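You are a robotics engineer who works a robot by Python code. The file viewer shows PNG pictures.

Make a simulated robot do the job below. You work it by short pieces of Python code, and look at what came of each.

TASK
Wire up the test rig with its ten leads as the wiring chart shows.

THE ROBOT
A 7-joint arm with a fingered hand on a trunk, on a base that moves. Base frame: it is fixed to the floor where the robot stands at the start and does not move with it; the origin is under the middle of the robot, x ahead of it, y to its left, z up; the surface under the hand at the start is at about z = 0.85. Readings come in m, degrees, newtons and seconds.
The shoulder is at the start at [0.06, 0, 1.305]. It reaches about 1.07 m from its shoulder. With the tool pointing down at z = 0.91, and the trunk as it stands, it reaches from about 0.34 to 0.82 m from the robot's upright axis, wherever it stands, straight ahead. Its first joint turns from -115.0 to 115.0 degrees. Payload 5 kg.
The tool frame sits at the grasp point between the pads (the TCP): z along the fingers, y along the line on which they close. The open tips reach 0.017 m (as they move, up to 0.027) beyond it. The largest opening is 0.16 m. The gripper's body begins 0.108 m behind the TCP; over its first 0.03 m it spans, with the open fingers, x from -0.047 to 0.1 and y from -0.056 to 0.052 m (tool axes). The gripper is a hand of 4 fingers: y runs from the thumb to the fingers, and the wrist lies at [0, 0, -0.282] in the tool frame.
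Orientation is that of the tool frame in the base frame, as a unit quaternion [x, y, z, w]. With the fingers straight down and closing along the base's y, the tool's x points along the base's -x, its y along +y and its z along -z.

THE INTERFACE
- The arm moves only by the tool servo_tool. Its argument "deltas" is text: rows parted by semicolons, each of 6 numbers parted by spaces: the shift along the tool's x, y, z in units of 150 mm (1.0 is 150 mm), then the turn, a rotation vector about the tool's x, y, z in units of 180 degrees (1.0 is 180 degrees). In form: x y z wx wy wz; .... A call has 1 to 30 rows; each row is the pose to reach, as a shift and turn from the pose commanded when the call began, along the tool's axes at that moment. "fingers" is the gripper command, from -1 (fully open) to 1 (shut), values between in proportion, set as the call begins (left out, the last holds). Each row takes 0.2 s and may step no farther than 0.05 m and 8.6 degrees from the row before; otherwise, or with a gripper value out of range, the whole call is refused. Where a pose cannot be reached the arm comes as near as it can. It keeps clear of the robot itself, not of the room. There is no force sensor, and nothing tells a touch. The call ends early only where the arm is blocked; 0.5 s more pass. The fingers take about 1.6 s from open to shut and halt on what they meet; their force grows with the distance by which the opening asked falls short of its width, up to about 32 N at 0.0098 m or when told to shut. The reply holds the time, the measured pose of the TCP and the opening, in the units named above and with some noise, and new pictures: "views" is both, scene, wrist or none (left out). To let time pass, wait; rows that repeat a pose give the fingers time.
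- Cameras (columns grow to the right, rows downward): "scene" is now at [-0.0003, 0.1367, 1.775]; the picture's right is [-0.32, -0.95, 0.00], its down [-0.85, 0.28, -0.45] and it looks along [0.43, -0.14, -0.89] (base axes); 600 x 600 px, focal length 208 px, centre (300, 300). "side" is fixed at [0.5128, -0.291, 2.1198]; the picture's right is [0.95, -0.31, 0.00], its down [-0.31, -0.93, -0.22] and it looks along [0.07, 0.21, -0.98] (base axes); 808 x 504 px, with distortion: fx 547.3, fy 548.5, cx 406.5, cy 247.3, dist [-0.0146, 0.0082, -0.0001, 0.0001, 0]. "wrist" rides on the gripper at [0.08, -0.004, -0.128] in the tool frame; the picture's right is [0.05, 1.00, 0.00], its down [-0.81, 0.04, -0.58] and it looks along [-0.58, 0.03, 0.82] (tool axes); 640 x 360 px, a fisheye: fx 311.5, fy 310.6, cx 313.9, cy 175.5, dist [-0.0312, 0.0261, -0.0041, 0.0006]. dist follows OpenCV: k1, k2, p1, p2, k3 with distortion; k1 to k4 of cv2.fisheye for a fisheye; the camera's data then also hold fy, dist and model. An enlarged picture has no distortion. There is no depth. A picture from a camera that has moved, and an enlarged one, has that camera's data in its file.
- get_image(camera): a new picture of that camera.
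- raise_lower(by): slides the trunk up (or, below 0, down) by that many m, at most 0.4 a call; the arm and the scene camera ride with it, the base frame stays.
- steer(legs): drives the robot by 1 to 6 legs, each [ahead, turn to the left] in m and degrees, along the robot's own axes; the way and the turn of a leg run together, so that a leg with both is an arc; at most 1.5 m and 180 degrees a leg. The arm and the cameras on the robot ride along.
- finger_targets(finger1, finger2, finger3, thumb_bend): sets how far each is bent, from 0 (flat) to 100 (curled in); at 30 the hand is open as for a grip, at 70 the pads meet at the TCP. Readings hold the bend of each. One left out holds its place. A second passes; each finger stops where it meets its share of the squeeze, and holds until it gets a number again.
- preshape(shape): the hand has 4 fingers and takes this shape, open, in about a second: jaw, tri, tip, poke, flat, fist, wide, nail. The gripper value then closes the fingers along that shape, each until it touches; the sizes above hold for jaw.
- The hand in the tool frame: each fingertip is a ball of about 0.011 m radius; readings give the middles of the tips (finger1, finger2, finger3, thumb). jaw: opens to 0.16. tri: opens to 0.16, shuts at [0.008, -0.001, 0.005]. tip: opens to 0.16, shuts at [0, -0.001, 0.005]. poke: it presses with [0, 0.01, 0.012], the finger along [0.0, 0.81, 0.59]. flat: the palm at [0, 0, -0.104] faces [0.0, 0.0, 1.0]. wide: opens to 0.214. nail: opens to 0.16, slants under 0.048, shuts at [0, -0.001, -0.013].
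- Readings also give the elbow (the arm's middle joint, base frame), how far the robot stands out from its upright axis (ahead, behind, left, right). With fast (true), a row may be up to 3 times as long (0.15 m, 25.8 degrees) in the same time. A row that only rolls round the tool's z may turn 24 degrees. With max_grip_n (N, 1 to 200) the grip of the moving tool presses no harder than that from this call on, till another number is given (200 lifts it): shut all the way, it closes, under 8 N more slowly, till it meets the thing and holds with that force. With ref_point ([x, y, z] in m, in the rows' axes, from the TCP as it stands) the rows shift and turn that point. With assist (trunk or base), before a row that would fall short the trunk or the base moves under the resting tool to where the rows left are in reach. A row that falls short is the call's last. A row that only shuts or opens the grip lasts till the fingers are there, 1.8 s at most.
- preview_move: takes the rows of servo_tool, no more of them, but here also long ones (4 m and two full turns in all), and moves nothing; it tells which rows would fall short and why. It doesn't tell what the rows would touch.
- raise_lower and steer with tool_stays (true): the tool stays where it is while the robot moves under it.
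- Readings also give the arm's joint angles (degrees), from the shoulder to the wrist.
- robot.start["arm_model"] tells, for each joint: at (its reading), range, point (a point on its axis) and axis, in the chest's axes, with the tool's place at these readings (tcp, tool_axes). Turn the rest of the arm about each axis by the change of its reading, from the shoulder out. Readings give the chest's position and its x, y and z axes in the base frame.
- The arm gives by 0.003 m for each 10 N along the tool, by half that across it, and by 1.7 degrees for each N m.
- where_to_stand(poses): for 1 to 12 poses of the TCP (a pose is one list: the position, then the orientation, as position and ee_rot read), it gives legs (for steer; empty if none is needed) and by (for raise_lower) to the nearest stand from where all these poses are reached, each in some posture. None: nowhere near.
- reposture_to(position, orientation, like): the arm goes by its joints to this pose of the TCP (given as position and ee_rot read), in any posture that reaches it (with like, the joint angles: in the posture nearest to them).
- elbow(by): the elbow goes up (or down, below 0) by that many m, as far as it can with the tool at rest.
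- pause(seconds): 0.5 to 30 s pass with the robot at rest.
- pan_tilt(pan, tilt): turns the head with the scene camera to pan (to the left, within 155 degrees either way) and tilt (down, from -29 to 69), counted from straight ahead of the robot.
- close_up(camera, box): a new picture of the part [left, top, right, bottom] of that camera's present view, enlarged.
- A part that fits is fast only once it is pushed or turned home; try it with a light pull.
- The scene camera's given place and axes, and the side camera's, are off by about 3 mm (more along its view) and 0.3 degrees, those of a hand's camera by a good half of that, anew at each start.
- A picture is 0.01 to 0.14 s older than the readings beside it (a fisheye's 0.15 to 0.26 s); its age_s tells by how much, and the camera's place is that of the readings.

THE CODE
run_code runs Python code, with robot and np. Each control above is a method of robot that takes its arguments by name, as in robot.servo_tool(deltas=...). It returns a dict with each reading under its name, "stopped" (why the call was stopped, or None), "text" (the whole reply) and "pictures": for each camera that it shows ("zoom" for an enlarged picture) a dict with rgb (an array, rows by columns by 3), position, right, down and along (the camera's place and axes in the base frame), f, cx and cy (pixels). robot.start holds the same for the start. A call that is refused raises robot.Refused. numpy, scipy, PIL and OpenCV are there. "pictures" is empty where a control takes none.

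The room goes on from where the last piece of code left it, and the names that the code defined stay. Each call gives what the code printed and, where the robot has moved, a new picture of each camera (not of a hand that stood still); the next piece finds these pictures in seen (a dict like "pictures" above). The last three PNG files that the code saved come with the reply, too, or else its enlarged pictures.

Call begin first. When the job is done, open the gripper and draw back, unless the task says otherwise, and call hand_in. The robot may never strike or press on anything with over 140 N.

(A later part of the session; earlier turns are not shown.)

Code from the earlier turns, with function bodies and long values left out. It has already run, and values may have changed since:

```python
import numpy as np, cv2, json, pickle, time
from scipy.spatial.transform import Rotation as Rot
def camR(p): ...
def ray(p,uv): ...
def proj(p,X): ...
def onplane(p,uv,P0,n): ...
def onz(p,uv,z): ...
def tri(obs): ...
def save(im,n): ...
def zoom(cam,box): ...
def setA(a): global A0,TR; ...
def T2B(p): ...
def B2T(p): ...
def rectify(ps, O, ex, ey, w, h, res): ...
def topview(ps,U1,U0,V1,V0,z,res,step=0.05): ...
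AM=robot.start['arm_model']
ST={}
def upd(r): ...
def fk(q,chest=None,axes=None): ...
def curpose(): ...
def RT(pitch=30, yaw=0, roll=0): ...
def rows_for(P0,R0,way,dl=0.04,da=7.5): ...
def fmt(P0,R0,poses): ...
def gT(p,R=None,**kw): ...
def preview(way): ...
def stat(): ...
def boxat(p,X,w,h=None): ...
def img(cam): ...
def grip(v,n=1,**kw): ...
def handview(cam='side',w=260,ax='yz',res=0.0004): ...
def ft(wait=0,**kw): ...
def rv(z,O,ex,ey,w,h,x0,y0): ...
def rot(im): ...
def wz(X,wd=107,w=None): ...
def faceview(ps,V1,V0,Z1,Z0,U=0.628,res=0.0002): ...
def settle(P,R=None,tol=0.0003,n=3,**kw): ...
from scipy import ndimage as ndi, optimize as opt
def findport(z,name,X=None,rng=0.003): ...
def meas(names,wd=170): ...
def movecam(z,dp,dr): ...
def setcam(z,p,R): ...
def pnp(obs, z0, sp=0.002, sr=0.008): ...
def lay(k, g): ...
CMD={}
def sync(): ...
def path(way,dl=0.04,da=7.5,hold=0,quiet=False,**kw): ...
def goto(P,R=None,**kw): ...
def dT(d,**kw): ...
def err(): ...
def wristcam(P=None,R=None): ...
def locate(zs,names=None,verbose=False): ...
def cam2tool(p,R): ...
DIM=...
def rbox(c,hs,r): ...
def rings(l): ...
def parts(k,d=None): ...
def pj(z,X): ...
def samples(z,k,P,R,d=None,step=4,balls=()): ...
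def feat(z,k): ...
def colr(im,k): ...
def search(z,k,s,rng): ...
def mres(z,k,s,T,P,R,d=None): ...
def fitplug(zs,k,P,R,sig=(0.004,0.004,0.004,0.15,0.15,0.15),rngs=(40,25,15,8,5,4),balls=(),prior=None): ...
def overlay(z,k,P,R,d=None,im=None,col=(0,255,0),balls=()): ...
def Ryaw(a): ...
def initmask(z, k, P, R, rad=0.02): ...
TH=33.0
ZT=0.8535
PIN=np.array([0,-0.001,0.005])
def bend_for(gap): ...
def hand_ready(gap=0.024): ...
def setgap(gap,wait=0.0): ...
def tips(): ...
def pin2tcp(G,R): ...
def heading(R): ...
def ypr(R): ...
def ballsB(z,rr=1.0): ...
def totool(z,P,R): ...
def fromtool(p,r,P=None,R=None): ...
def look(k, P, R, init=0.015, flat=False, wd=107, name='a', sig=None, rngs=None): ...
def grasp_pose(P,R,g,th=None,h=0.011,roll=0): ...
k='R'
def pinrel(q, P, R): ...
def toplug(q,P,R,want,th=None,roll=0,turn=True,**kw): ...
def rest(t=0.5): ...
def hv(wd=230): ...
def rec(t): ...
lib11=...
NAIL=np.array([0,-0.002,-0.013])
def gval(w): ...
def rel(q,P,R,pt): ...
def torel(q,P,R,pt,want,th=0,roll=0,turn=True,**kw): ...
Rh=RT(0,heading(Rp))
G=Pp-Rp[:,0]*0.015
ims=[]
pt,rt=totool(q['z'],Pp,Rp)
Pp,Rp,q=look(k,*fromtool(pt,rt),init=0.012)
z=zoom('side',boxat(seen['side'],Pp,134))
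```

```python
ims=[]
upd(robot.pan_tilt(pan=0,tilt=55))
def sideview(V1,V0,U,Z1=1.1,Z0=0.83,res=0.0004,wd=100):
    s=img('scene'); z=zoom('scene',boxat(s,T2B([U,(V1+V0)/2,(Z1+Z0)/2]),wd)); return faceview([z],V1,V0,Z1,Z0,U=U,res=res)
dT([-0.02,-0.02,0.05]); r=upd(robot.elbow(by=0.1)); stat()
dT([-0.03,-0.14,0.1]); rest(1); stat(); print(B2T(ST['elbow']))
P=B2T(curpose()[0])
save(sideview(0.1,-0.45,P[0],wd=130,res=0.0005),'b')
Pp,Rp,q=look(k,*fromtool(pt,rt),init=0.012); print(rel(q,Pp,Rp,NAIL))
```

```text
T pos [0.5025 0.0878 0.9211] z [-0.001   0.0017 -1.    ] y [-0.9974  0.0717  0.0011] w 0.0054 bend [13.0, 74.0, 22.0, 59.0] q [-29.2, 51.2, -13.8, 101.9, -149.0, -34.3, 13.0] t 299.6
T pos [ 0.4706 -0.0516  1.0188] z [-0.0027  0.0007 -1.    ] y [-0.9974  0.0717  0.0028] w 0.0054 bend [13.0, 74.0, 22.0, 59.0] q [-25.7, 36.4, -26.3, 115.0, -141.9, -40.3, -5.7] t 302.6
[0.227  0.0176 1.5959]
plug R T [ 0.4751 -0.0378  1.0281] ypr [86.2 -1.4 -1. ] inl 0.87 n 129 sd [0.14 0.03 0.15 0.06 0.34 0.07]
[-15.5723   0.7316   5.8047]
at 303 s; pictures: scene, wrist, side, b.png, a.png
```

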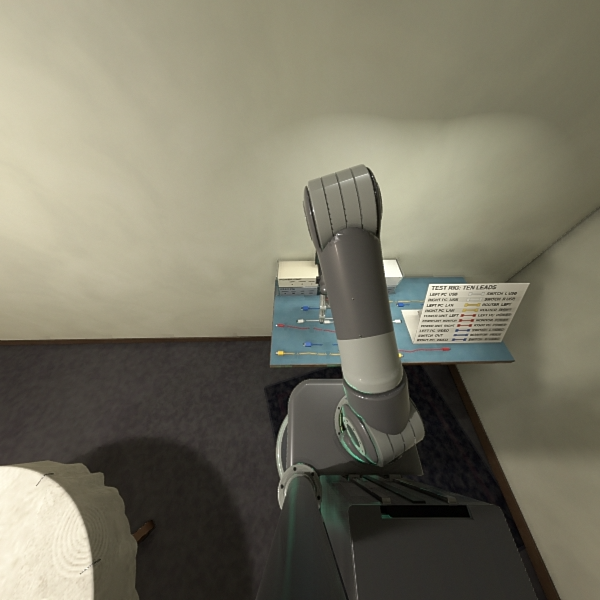

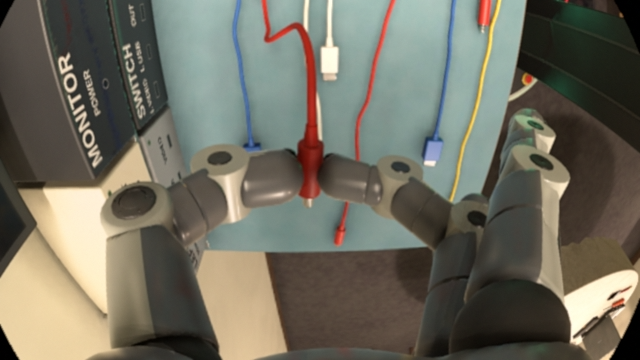

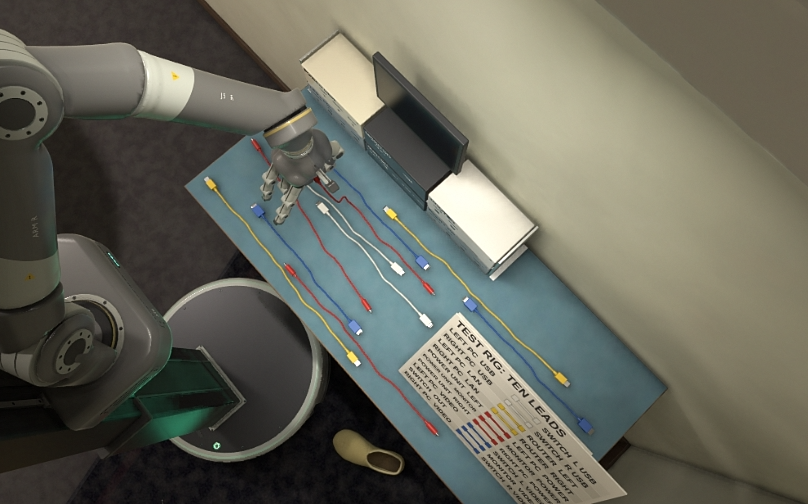

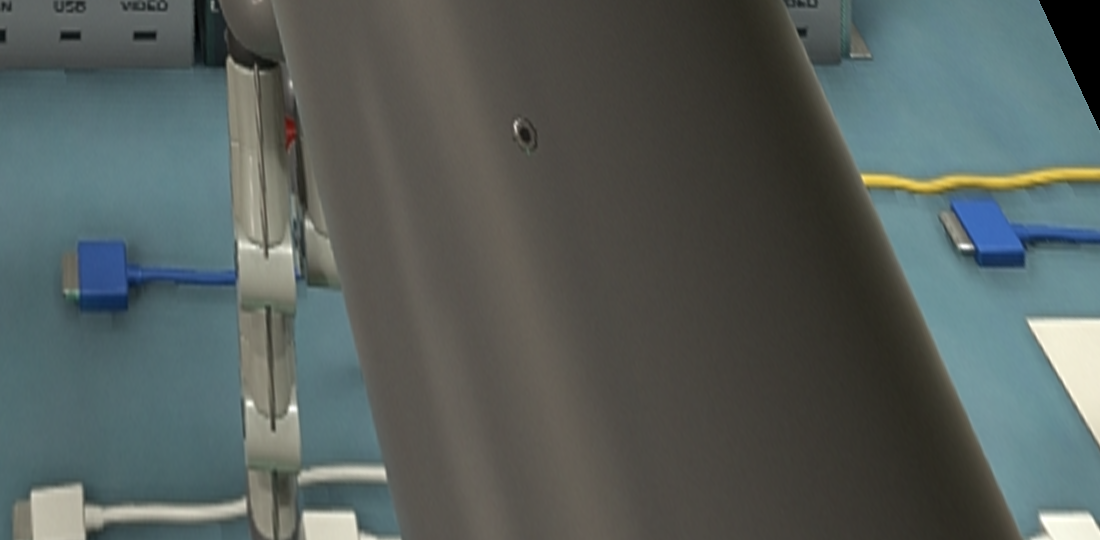

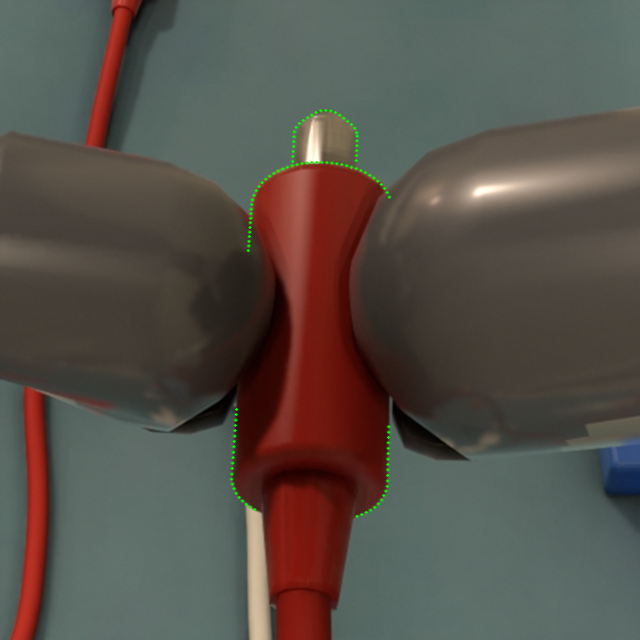

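```python
lib12=r'''
def ik(P,R,q0=None,elbow=None,wq=0.002):
    q0=np.array(ST['joint angles'] if q0 is None else q0,float); rg=np.array(AM['range'])
    ch,ax=np.array(ST['chest position']),ST['chest axes']
    def f(q):
        p,r,pts=fk(q,ch,ax); out=[(p-P)*100,Rot.from_matrix(R.T@r).as_rotvec()*30,(q-q0)*wq]
        if elbow is not None: out.append((pts[3]-elbow)*2)
        return np.concatenate(out)
    o=opt.least_squares(f,np.clip(q0,rg[:,0]+1,rg[:,1]-1),bounds=(rg[:,0],rg[:,1]))
    p,r,pts=fk(o.x,ch,ax); return o.x,np.linalg.norm(p-P),B2T(pts[3])
def carry(pt,rt,P,R,**kw):
    Rn=R@rt.T; return goto(P-Rn@pt,Rn,**kw)
def recenter():
    # pull my copy of the commanded pose halfway to the reading
    P,R=curpose(); CMD['P']=CMD['P']+0.7*(P-CMD['P'])
    CMD['R']=Rot.from_rotvec(0.5*Rot.from_matrix(R@CMD['R'].T).as_rotvec()).as_matrix()@CMD['R']
'''
open('lib12.py','w').write(lib12); exec(lib12)
pt,rt=totool(q['z'],Pp,Rp); rt=Rot.from_euler('y',180,degrees=True).as_matrix()@np.eye(3) if False else rt
sync()
def hold_pose(Pw,hd):
    Rn=RT(0,hd); return Pw-Rn@pt,Rn
path([hold_pose(T2B([0.515,0.1,0.93]),90),hold_pose(T2B([0.518,0.243,0.875]),90)],dl=0.02); rest(); recenter()
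path([hold_pose(T2B([0.518,0.243,ZT+0.0075]),90)],dl=0.01); rest(); print(err())
w=img('wrist'); save(topview([w],0.62,0.42,0.32,0.12,ZT,0.0003,0.02),'a')
print(ST['fingertips'])
```

```text
(array([0.1495, 0.679 , 0.3743]), array([-0.3451,  0.3227,  0.2745]))
[[0.03, 0.1109, -0.0031], [-0.0003, 0.011, -0.0118], [-0.0301, 0.1001, 0.0023], [-0.0001, -0.0169, -0.014]]
at 308 s; pictures: scene, wrist, side, a.png
```

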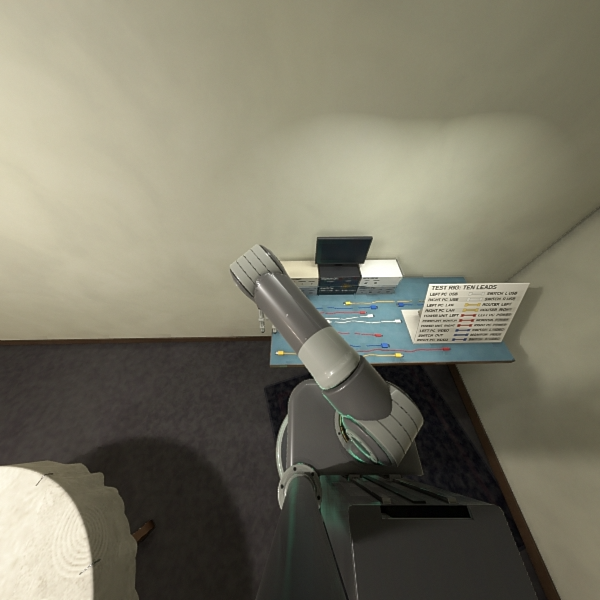

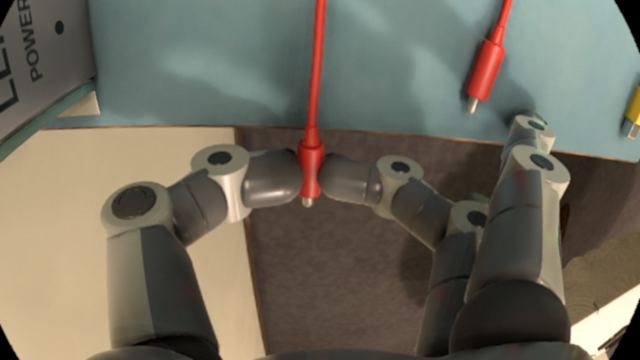

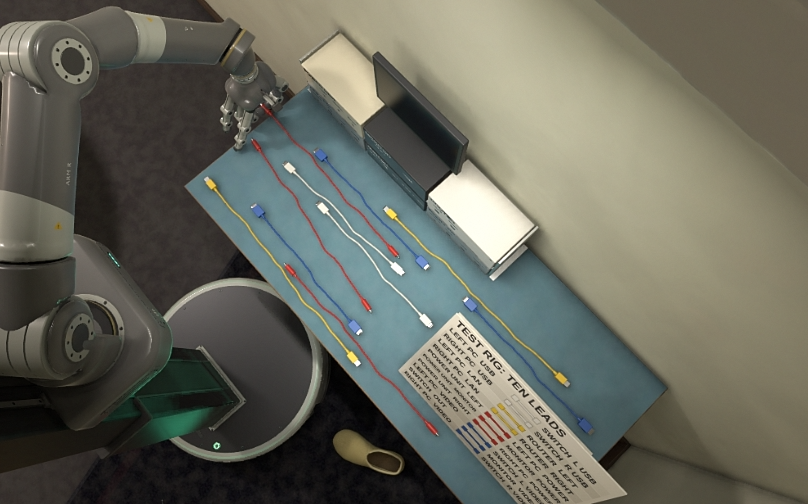

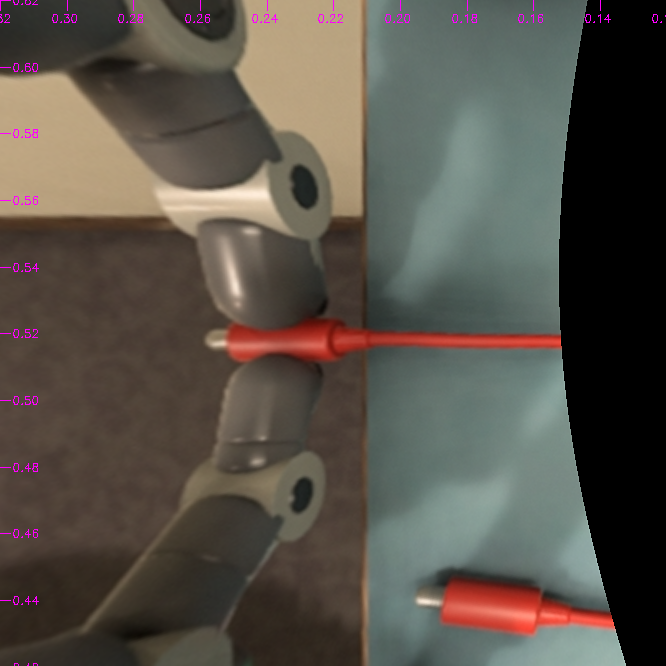

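```python
grip(gval(0.032),n=3); rest(1); print(ST['fingertips'])
dT([0,0,0.05],dl=0.02); rest(1)
Pp=T2B([0.518,0.24,0.85]); Rp=Ryaw(90)@Rot.from_euler('y',15,degrees=True).as_matrix()
z1=wz(Pp,107); s=img('side'); z2=zoom('side',boxat(s,Pp,134))
save(np.hstack([rot(z1),cv2.resize(z2['rgb'][:,150:657],(640,640))]),'a')
```

```text
[[0.0292, 0.1237, -0.014], [0.0003, 0.0263, -0.0112], [-0.0295, 0.1248, -0.0143], [0.0, -0.0286, -0.0136]]
at 313 s; pictures: scene, wrist, side, a.png
```

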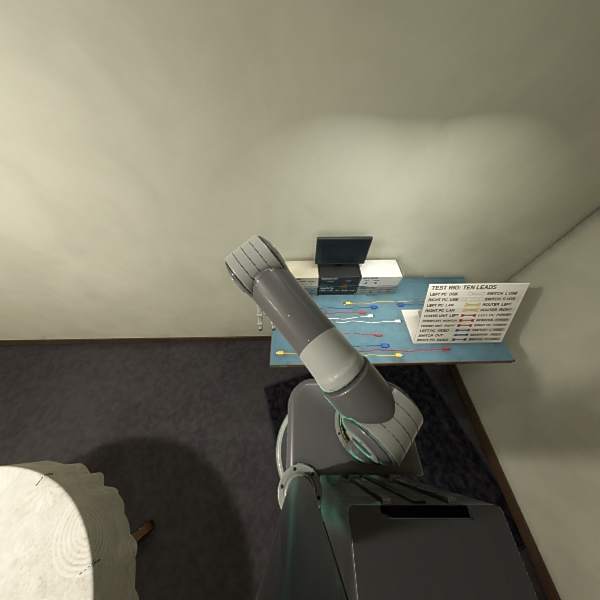

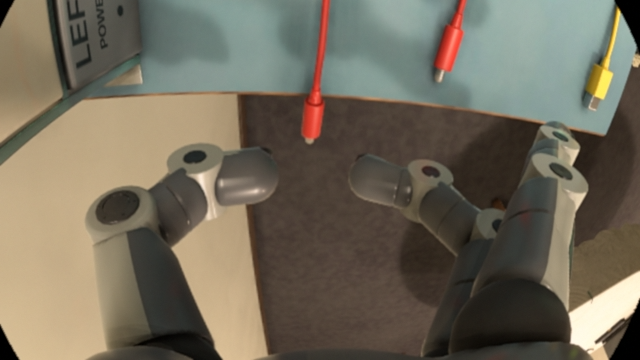

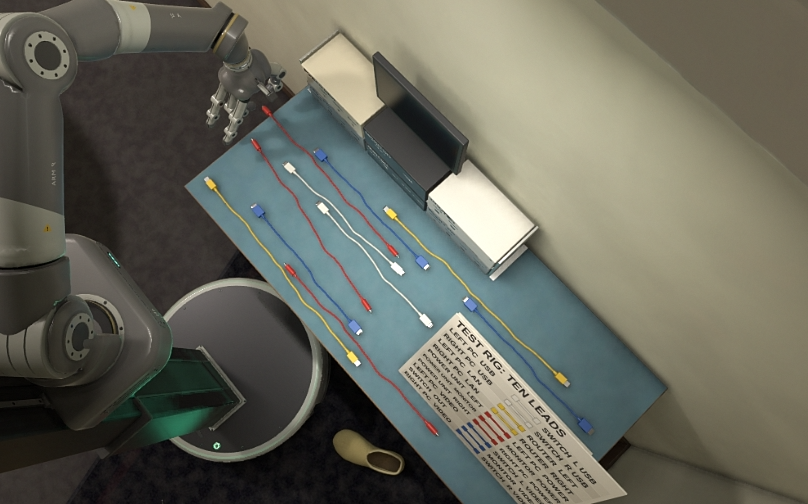

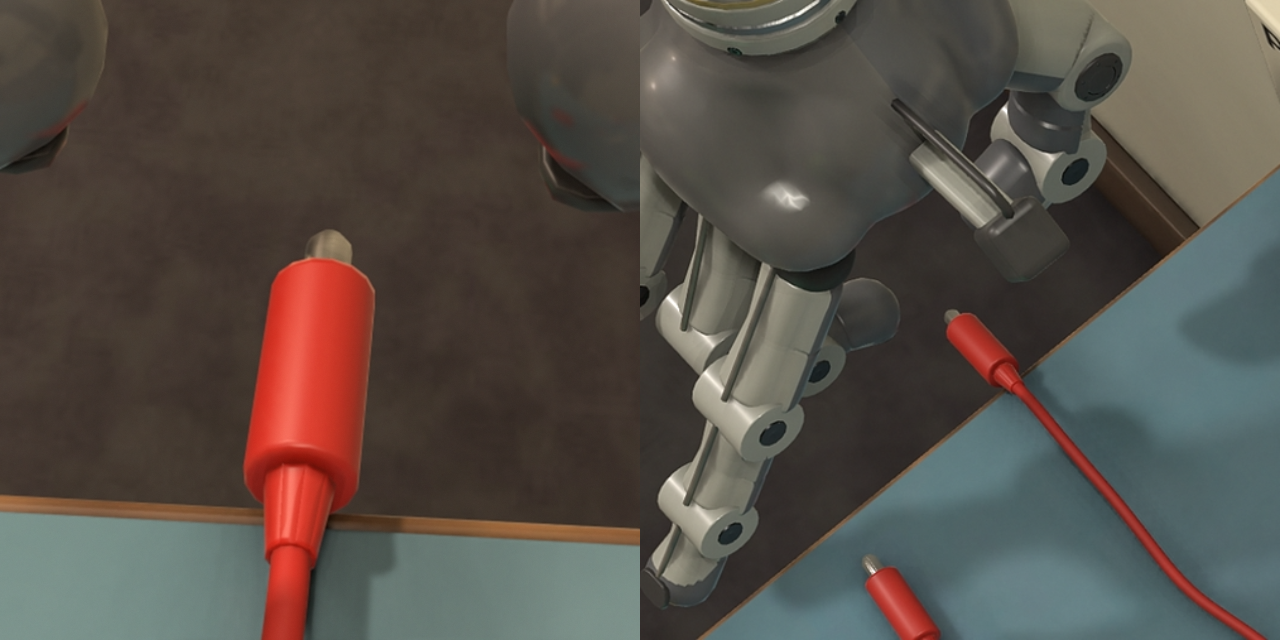

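```python
lib13=r'''
def level(R):
    y,p,r=ypr(R); return TR@Rot.from_euler('ZYX',[y,p,0],degrees=True).as_matrix()
def Rrel(th): return TR.T@RT(th,0)
def prel(q,P,R,pt=None):
    # pinch point in the plug's own frame (mm), and the hand's yaw, tilt, roll against it
    pt=PIN if pt is None else pt
    z=q['z']; Pt,Rt=cam2tool(z['position'],camR(z))
    e=Rot.from_matrix(R.T@Rt@Rrel(0).T).as_euler('ZXY',degrees=True)
    return R.T@(Pt+Rt@pt-P)*1000, np.array([e[0],-e[2],e[1]]).round(1)
def toP(q,P,R,want,th=None,pt=None,turn=True,**kw):
    pt=PIN if pt is None else pt
    z=q['z']; Pt,Rt=cam2tool(z['position'],camR(z))
    G=CMD['P']+CMD['R']@pt+(P+R@np.array(want,float)/1000-(Pt+Rt@pt)); Rn=CMD['R']
    if turn: Rn=R@Rrel(TH if th is None else th)@Rt.T@CMD['R']
    return goto(G-Rn@pt,Rn,hold=1,**kw)
'''
open('lib13.py','w').write(lib13); exec(lib13)
DIM['R']=dict(L=27.8,W=12,H=12,l=9,w=5.2,h=5.2)
Pp,Rp,q=look(k,Pp,Rp,init=0.015,sig=(0.006,0.006,0.006,0.1,0.3,0.2)); Rp=level(Rp)
dT([0,0,0.03]); r=hand_ready(0.024); rest(2); print(ST['bend'],ST['fingertips']); recenter()
Rn=Rp@Rrel(TH); G=Pp+Rp@[-0.019,0,0.03]
goto(G-Rn@PIN+[0,0,0.03],Rn); goto(G-Rn@PIN,Rn); rest(); stat()
Pp,Rp,q=look(k,Pp,Rp,init=0.01); Rp=level(Rp); print(prel(q,Pp,Rp))
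toP(q,Pp,Rp,[-19,0,2.5],dl=0.015); rest()
Pp,Rp,q=look(k,Pp,Rp,init=0.005); Rp=level(Rp); print(prel(q,Pp,Rp),err())
```

```text
plug R T [0.5182 0.2412 0.8495] ypr [87.5 18.5 -0.7] inl 0.93 n 199 sd [0.22 0.02 0.21 0.06 0.33 0.07]
[2.0, 52.0, 58.0, 64.0] [[0.0292, 0.1237, -0.014], [-0.0004, 0.0427, 0.0147], [-0.0304, 0.0315, 0.014], [-0.0003, -0.0481, 0.0129]]
T pos [0.5167 0.2301 0.8886] z [ 0.0094  0.2459 -0.9692] y [-0.999   0.044   0.0014] w 0.1619 bend [2.0, 52.0, 71.0, 65.0] q [-31.3, 58.6, -8.4, 92.4, -127.7, -34.0, -0.8] t 324.4
plug R T [0.5182 0.2416 0.8491] ypr [87.4 17.6 -0. ] inl 1.00 n 188 sd [0.23 0.02 0.13 0.06 0.18 0.06]
(array([-20.956 ,   1.6922,  30.3715]), array([ 0.3, 31.9, -0. ]))
plug R T [0.5193 0.24   0.8502] ypr [87.4 17.4 -0. ] inl 1.00 n 157 sd [0.26 0.02 0.1  0.06 0.18 0.06]
(array([-17.8529,  -0.0517,   3.5478]), array([ 0.5, 33.1, -0.2])) (array([-0.834 , -0.2474,  2.1745]), array([0.1214, 0.1433, 0.4863]))
at 326 s; pictures: scene, wrist, side, a.png
```

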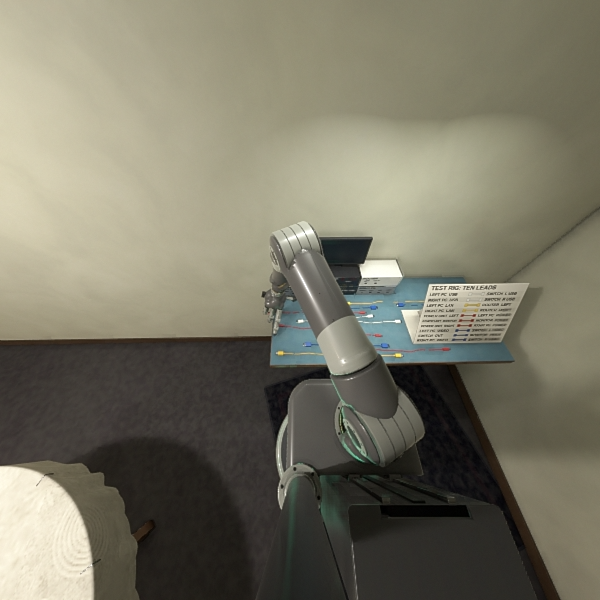

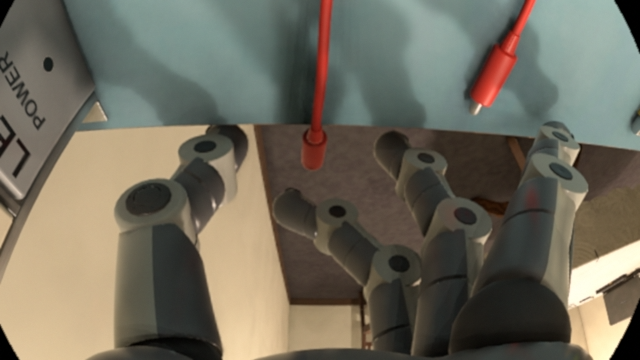

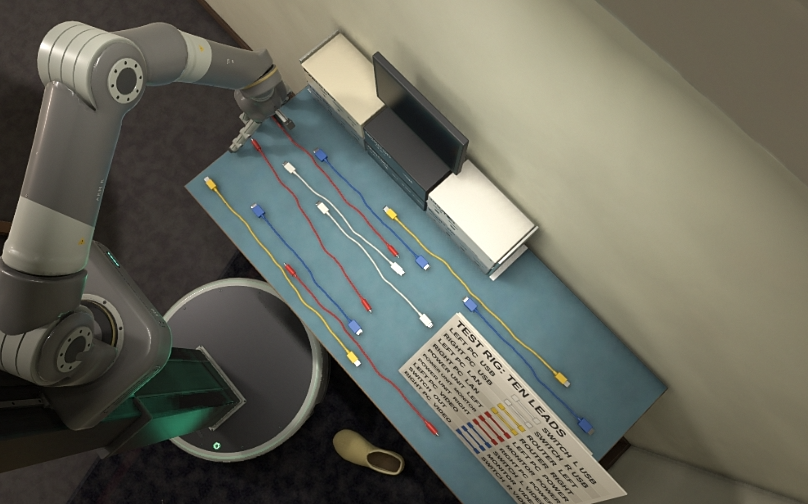

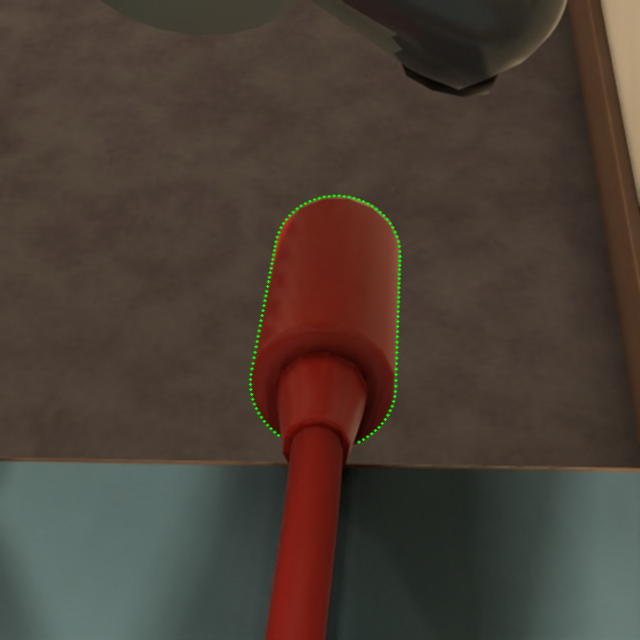

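```python
lib14=r'''
def waitf(n=12):
    for i in range(n):
        a=np.array(ST['fingertips']); rest(0.5)
        if np.abs(np.array(ST['fingertips'])-a).max()<0.0008: break
def hand_ready(gap=0.024):
    upd(robot.servo_tool(deltas='0 0 0 0 0 0',max_grip_n=200))
    upd(robot.preshape(shape='tip')); b=bend_for(gap)
    ft(1,finger1=0,finger3=100,finger2=b,thumb_bend=b); waitf(); print('hand',ST['bend'],tips())
'''
open('lib14.py','w').write(lib14); exec(lib14)
dT([0,0,0.025],max_grip_n=15); waitf(); print(ST['bend'],ST['fingertips'])
Pp,Rp,q=look(k,Pp,Rp,init=0.01); Rp=level(Rp); print(prel(q,Pp,Rp))
toP(q,Pp,Rp,[-19,0,2.5],dl=0.015); rest()
Pp,Rp,q=look(k,Pp,Rp,init=0.005); Rp=level(Rp); print(prel(q,Pp,Rp),err())
ims=[q['im']]
ft(1,finger2=69,thumb_bend=69); waitf(); print(ST['bend'],tips())
Pp,Rp,q=look(k,Pp,Rp,init=0.005); Rp=level(Rp); print(prel(q,Pp,Rp),err()); ims.append(q['im'])
save(np.hstack(ims),'a')
```

```text
[0.0, 64.0, 100.0, 64.0] [[0.0297, 0.1281, -0.0179], [-0.0002, 0.0233, 0.0063], [-0.0297, -0.0253, -0.0529], [0.0003, -0.0254, 0.0043]]
plug R T [0.5187 0.2407 0.8498] ypr [87.4 17.6  0. ] inl 1.00 n 178 sd [0.26 0.02 0.14 0.06 0.18 0.06]
(array([-26.1675,   0.7561,  27.4378]), array([ 0.3, 33.2,  0.2]))
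plug R T [0.5189 0.2412 0.8512] ypr [87.3 17.3 -0. ] inl 1.00 n 156 sd [0.26 0.02 0.1  0.06 0.18 0.06]
(array([-18.084 ,  -0.142 ,   1.5897]), array([ 0.2, 32.9, -0.6])) (array([-3.3436, -0.1231,  0.6117]), array([ 0.1513, -0.2458,  0.5035]))
[0.0, 67.0, 100.0, 69.0] (array([0.0005, 0.0174, 0.0072]), array([ 0.0008, -0.0134,  0.0045]))
plug R T [0.5178 0.2411 0.8497] ypr [81.9 16.5 -1.6] inl 0.85 n 70 sd [1.01 0.07 0.38 0.06 0.51 0.11]
(array([-17.6991,  -3.1678,   1.6196]), array([ 5.5, 32. , -2.1])) (array([-1.5244,  0.2647, -0.0883]), array([ 0.092 , -0.149 ,  0.5161]))
at 337 s; pictures: scene, wrist, side, a.png
```

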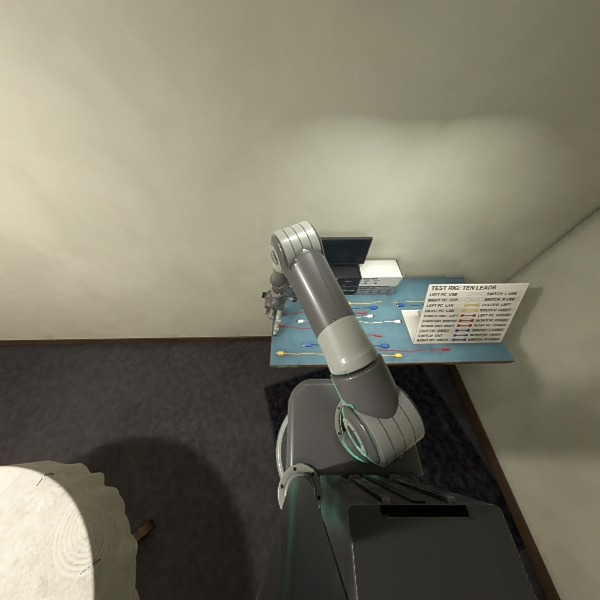

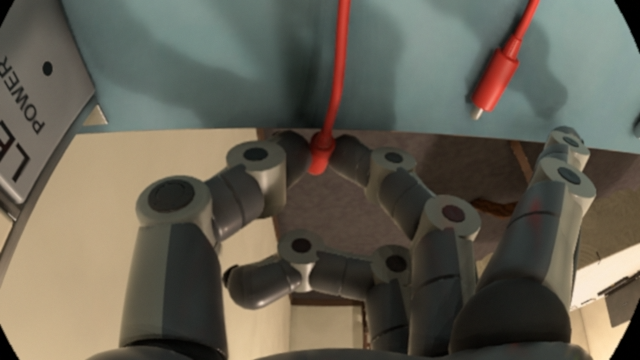

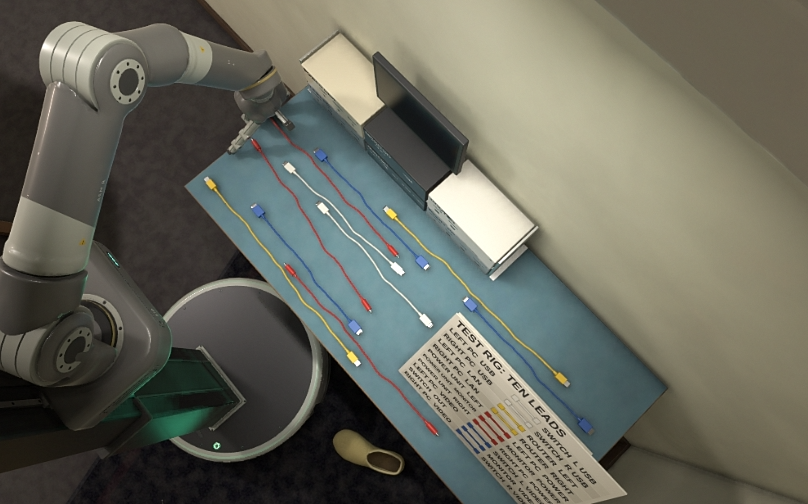

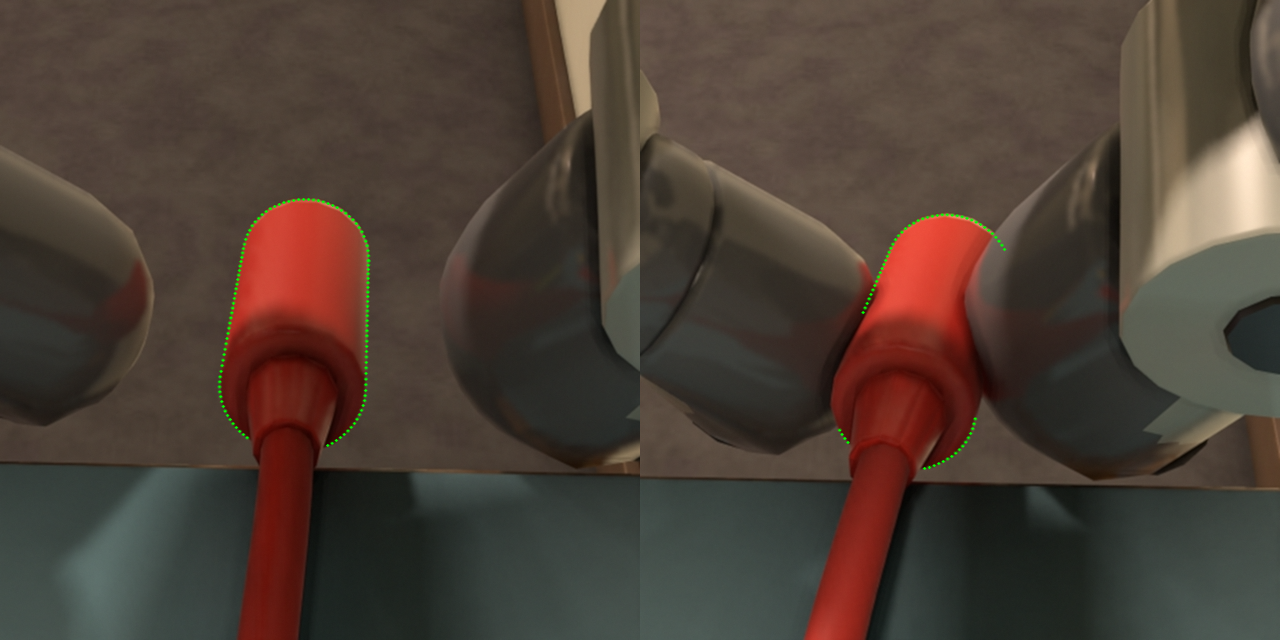

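```python
def ballsB(z,rr=1.0):
    P,R=cam2tool(z['position'],camR(z)); a,b=tips()
    return [(P+R@a,0.0092*rr),(P+R@b,0.0108*rr)]
H={}
def inhand(init=0.003,name='a',sig=(0.002,0.002,0.002,0.1,0.1,0.1),rngs=(20,12,8,5,4)):
    P,R,q=look(H['k'],*fromtool(H['pt'],H['rt']),init=init,name=name,sig=sig,rngs=rngs)
    H['pt'],H['rt']=totool(q['z'],P,R); H['q']=q; H['P'],H['R']=P,R
    print('   in hand',*prel(q,P,R),'t',ST['clock']); return q
H['k']='R'; H['pt'],H['rt']=totool(q['z'],Pp,Rp)
ims=[]
goto(CMD['P']+T2B([0,-0.01,0.04]),RT(33,90),dl=0.01,da=4); rest(); ims.append(inhand()['im'])
rest(10); inhand()
gT([0.5,0.0,1.05],dl=0.02); rest(); ims.append(inhand()['im'])
gT([0.5,-0.12,1.15],dl=0.02); rest(10); ims.append(inhand()['im']); print(ST['bend'],tips())
save(np.hstack(ims),'a'); stat()
```

```text
plug R T [0.518  0.2328 0.8974] ypr [83.9 -2.1  2.1] inl 0.77 n 82 sd [0.78 0.11 0.31 0.06 0.44 0.11]
   in hand [-18.6971  -3.8768   2.421 ] [ 6.5 30.7 -2.1] t 339.3
plug R T [0.5179 0.2333 0.8972] ypr [83.9 -2.4  2.2] inl 0.75 n 82 sd [0.75 0.12 0.32 0.06 0.42 0.12]
   in hand [-19.2818  -3.941    2.7806] [ 6.4 30.4 -2.2] t 349.3
plug R T [0.4983 0.0199 1.0478] ypr [84.1 -2.5  2.3] inl 0.75 n 82 sd [0.73 0.12 0.32 0.06 0.42 0.1 ]
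   in hand [-18.7862  -3.8837   2.5592] [ 6.3 30.2 -2.4] t 353.3
plug R T [ 0.5005 -0.0996  1.1454] ypr [83.9 -2.8  2.5] inl 0.74 n 82 sd [0.69 0.11 0.3  0.06 0.41 0.1 ]
   in hand [-18.2004  -3.8057   2.2847] [ 6.4 30.  -2.6] t 365.8
[0.0, 66.0, 100.0, 69.0] (array([0.0005, 0.0174, 0.0072]), array([ 0.0008, -0.0134,  0.0045]))
T pos [ 0.501  -0.1216  1.1521] z [-0.0001  0.5446 -0.8387] y [-1.     -0.0057 -0.0036] w 0.1307 bend [0.0, 66.0, 100.0, 69.0] q [20.7, 31.5, 0.5, 101.0, -124.6, -76.6, -19.2] t 365.8
at 366 s; pictures: scene, wrist, side, a.png
```

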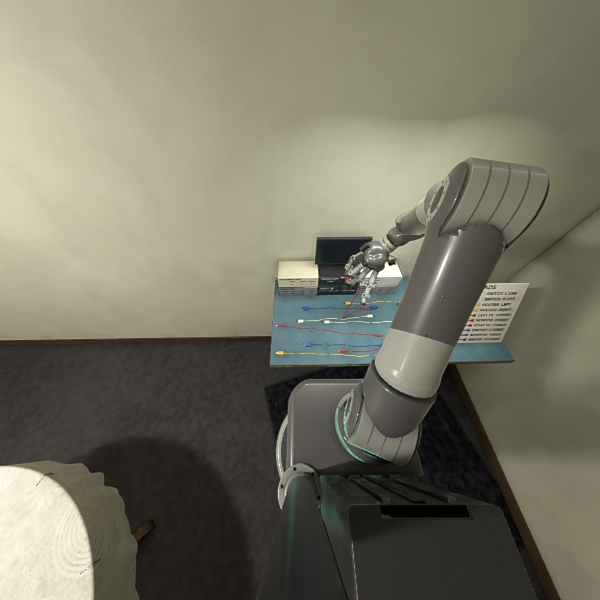

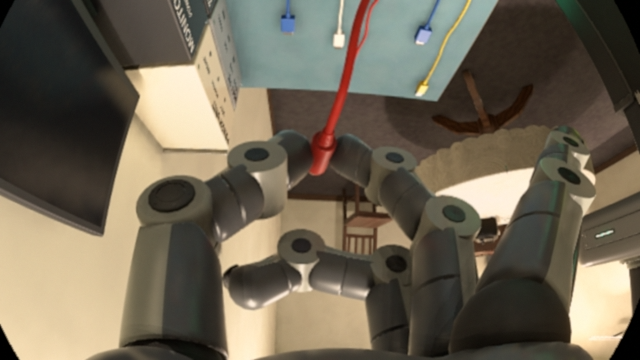

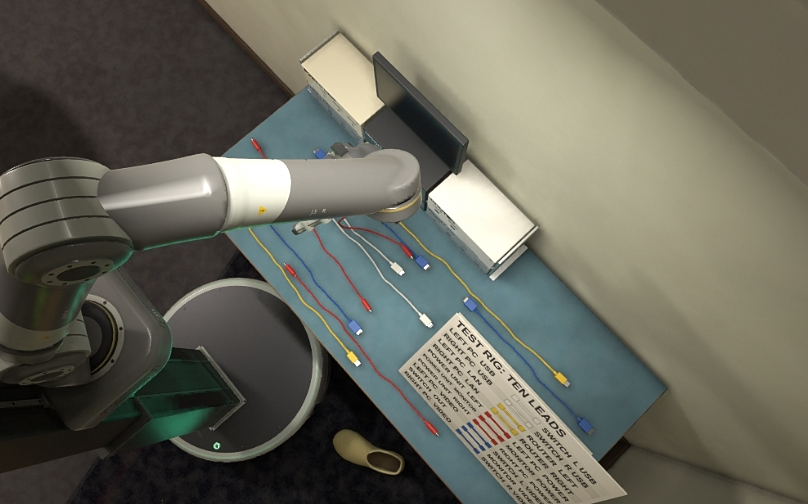

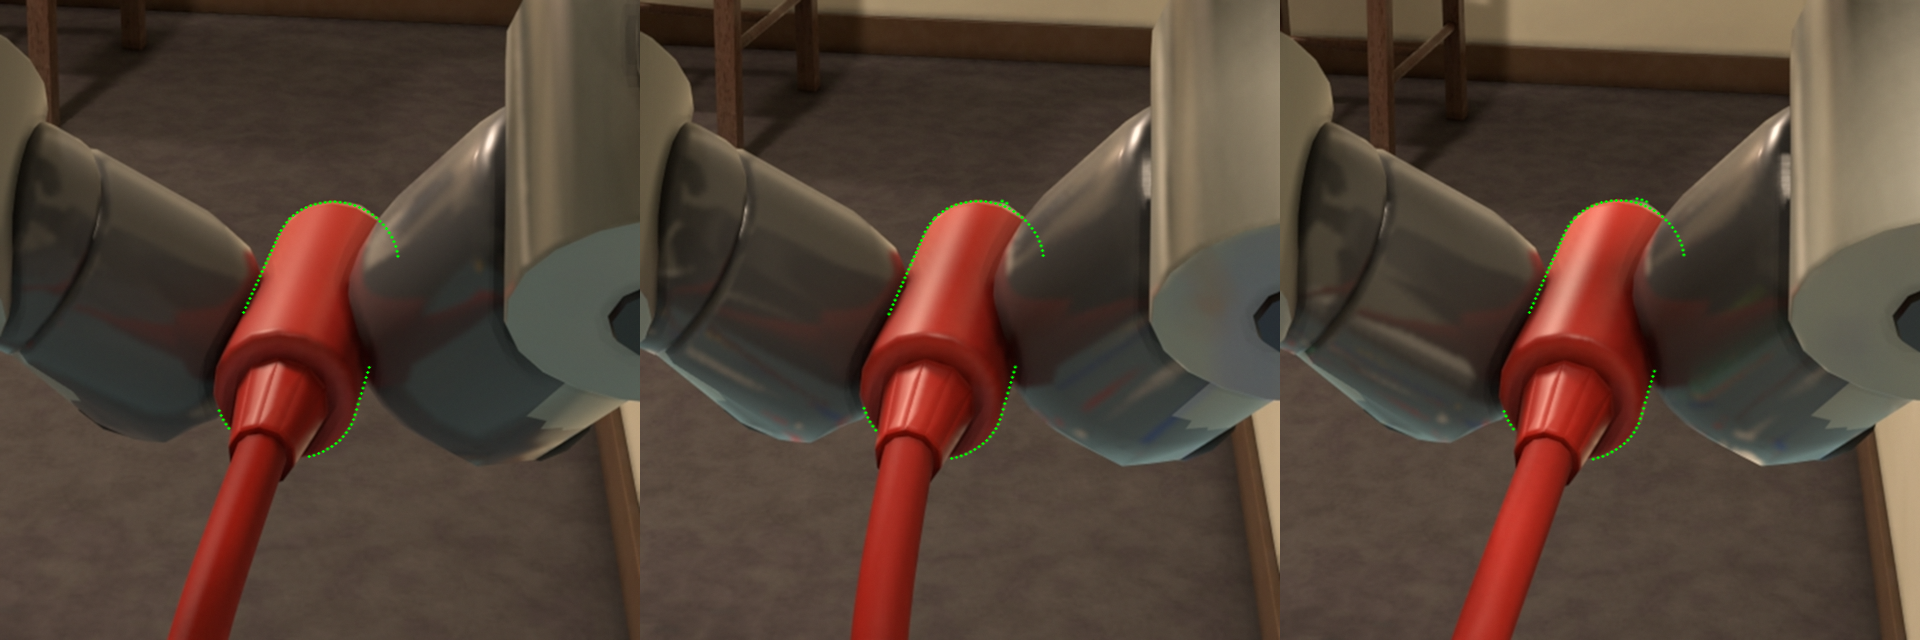

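```python
recenter()
print(preview([(T2B([0.5,-0.18,1.3]),RT(20,90)),(T2B([0.5,-0.2,1.44]),RT(10,90)),(T2B([0.37,-0.28,1.44]),RT(10,90))]))
path([(T2B([0.5,-0.17,1.3]),RT(20,90)),(T2B([0.5,-0.2,1.44]),RT(10,90))],dl=0.015); rest(2)
path([(T2B([0.38,-0.26,1.44]),RT(10,90))],dl=0.01); rest(3); stat(); print(B2T(ST['elbow']))
s=img('scene'); z1=zoom('scene',boxat(s,T2B([0.38,-0.3,1.1]),200)); s=img('side'); z2=zoom('side',boxat(s,T2B([0.38,-0.3,0.9]),300))
save(z1,'a'); save(z2,'b')
```

```text
every row is in reach
fingertips at the last pose, as now bent (base frame): [[0.347, -0.184, 1.453], [0.435, -0.108, 1.432], [0.465, -0.074, 1.497], [0.462, -0.097, 1.436]]
T pos [ 0.3796 -0.2594  1.4397] z [-0.0037  0.1708 -0.9853] y [-1.     -0.0008  0.0037] w 0.1306 bend [0.0, 66.0, 100.0, 69.0] q [21.9, 3.5, -8.1, 89.4, -134.3, -112.7, 6.1] t 379.4
[ 0.0416 -0.1039  1.6898]
at 381 s; pictures: scene, wrist, side, a.png, b.png
```

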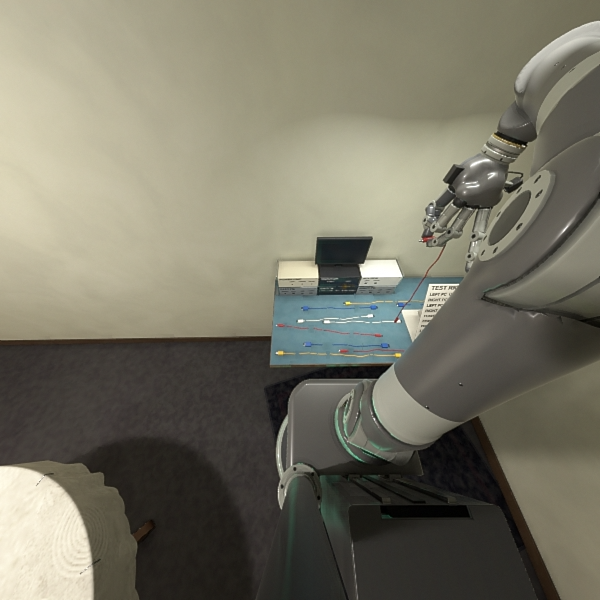

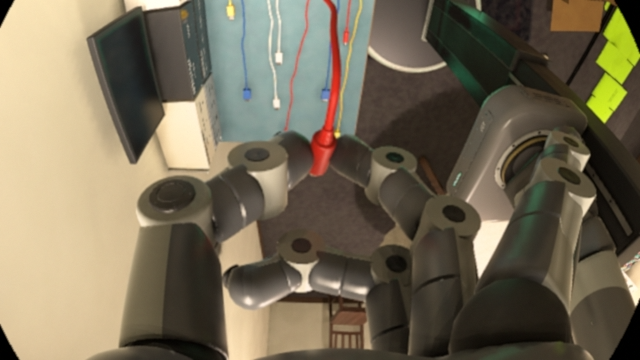

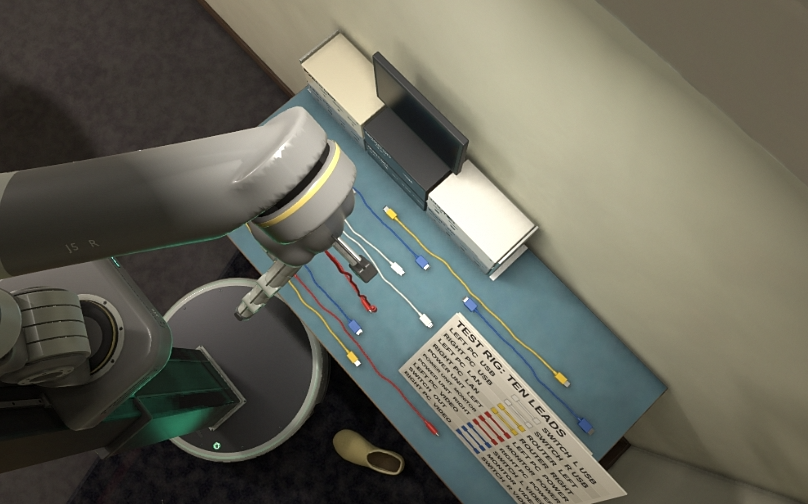

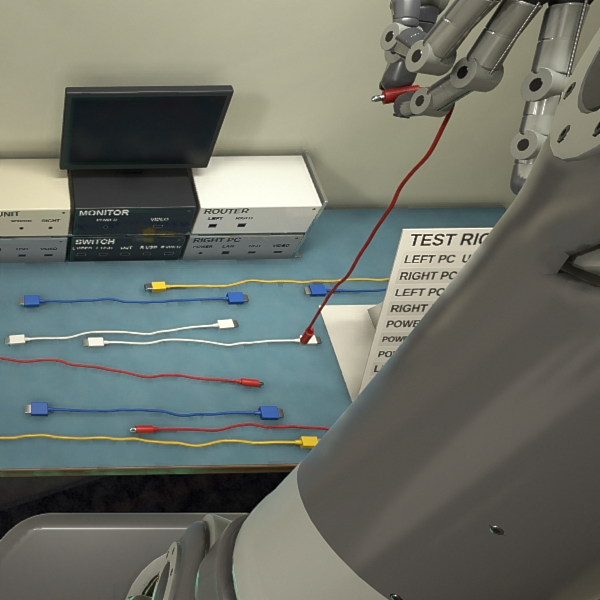

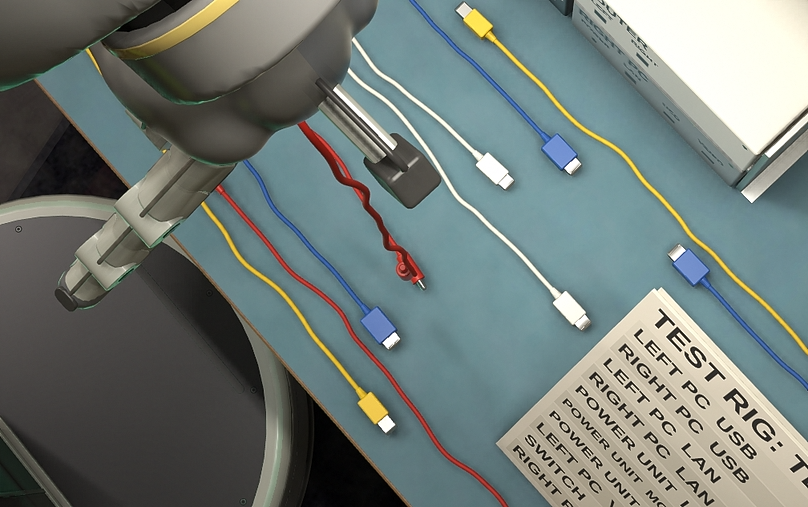

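```python
X,e=tri([(z1,(305,340)),(z2,(403,271))]); X=B2T(X); print(X,e)
off=X-B2T(CMD['P']); print(off)
tgt=np.array([0.347,-0.41])
h0=ZT+0.015-off[2]
p0=np.array([tgt[0]-off[0],tgt[1]-off[1],h0+0.03])
path([(T2B([p0[0],p0[1],1.44]),RT(10,90)),(T2B(p0),RT(10,90))],dl=0.008); rest(2)
way=[]
for s_ in np.linspace(0,1,11)[1:]:
    # touch down, then lay the cord while moving left
    z_=h0+(0.90-h0)*s_; v_=p0[1]+(0.085-p0[1])*(s_**1.15); u_=p0[0]+(0.378-p0[0])*s_
    way.append((T2B([u_,v_,z_]),RT(10+20*s_,86)))
path([(T2B([p0[0],p0[1],h0]),RT(10,90))]+way[:5],dl=0.012); rest(1)
s=img('scene'); save(zoom('scene',boxat(s,T2B([0.38,-0.2,0.95]),200)),'a')
path(way[5:],dl=0.012); rest(1); stat()
```

```text
[ 0.3651 -0.3289  1.0205] [0.0026475580622020885, 0.0026475580622019783]
[-0.0149 -0.0689 -0.4195]
T pos [0.3754 0.0857 0.9009] z [ 0.0345  0.4975 -0.8668] y [-0.9973  0.0732  0.0023] w 0.1303 bend [0.0, 66.0, 100.0, 70.0] q [25.1, 55.8, 29.4, 127.3, -113.5, -7.5, -66.3] t 408.4
at 408 s; pictures: scene, wrist, side, a.png
```

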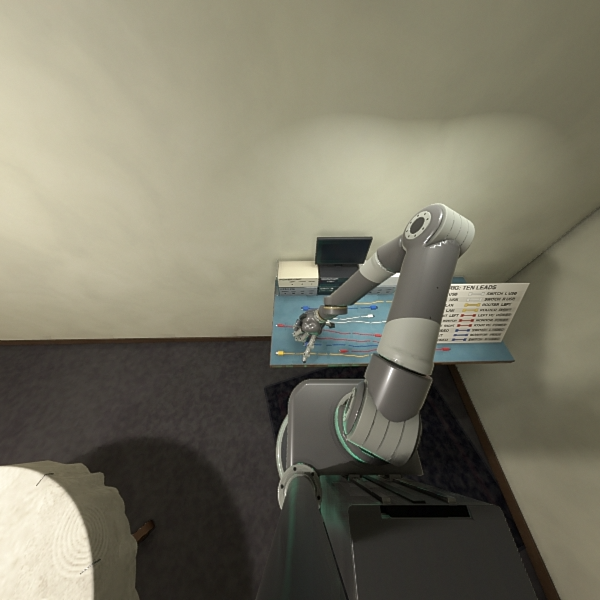

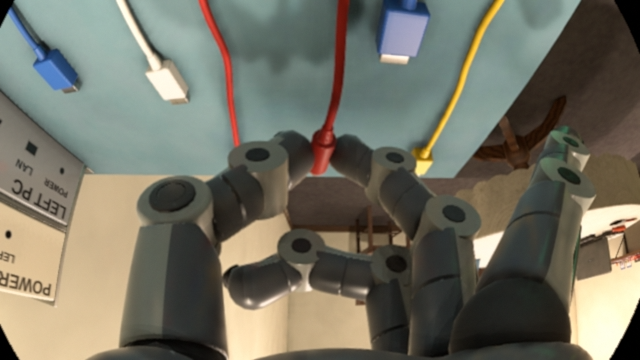

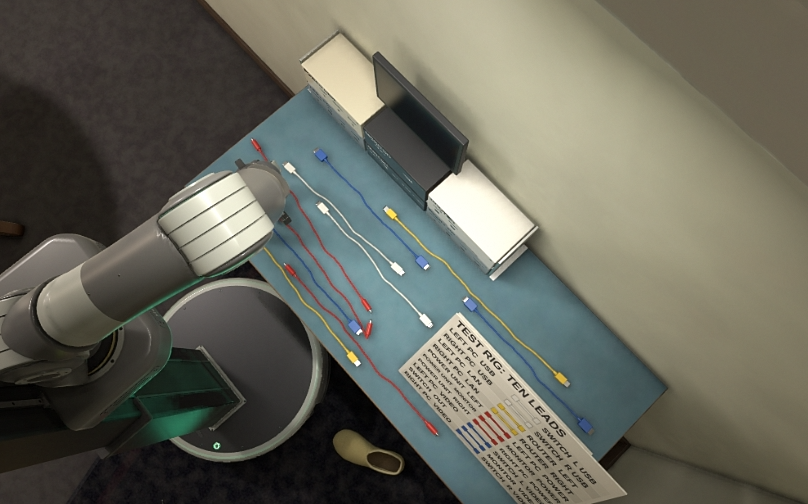

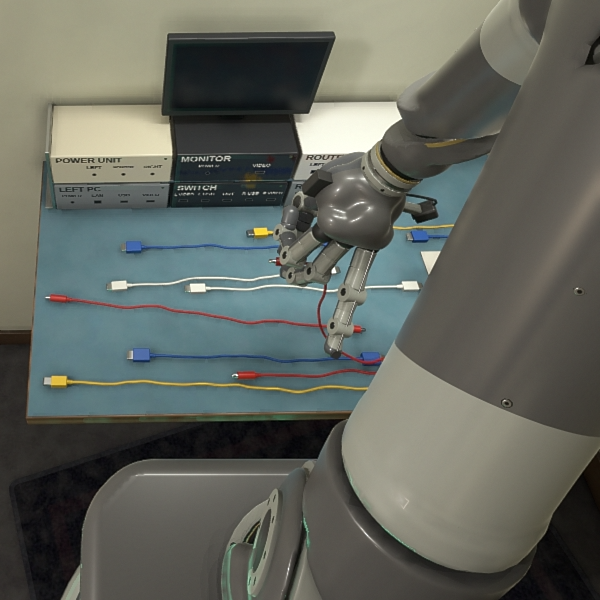

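```python
lib15=r'''
def overview(name='a',res=0.0008,V1=0.28,V0=-0.62,U1=0.68,U0=0.21):
    ps=[img('side')]
    for V in np.arange(V1-0.11,V0-0.1,-0.3):
        ps.append(zoom('side',boxat(ps[0],T2B([0.45,V,ZT]),400)))
    im=topview(ps,U1,U0,V1,V0,ZT+0.004,res); save(im,name); return ps
def park(V=-0.1):
    P=B2T(CMD['P']); 
    if P[2]<1.0: gT([min(P[0],0.52),P[1],1.02])
    hd=np.degrees(np.arctan2(*(TR.T@CMD['R'][:,1])[[1,0]]))-90
    gT([0.45,0.42,1.15],RT(20,hd if abs(hd)<100 else 90))
'''
open('lib15.py','w').write(lib15); exec(lib15)
recenter()
gT([0.378,0.09,0.874],RT(25,86),dl=0.01); rest()
setgap(0.03); waitf(); dT([0,0,0.03],dl=0.015)
park(); stat(); ps=overview()
```

```text
T pos [0.4496 0.4215 1.1478] z [ 0.0187  0.333  -0.9428] y [-0.9977  0.0672  0.0039] w 0.1459 bend [0.0, 62.0, 100.0, 62.0] q [-45.1, 36.5, -4.1, 87.7, -142.7, -51.5, 43.3] t 416.4
at 416 s; pictures: scene, wrist, side, a.png
```

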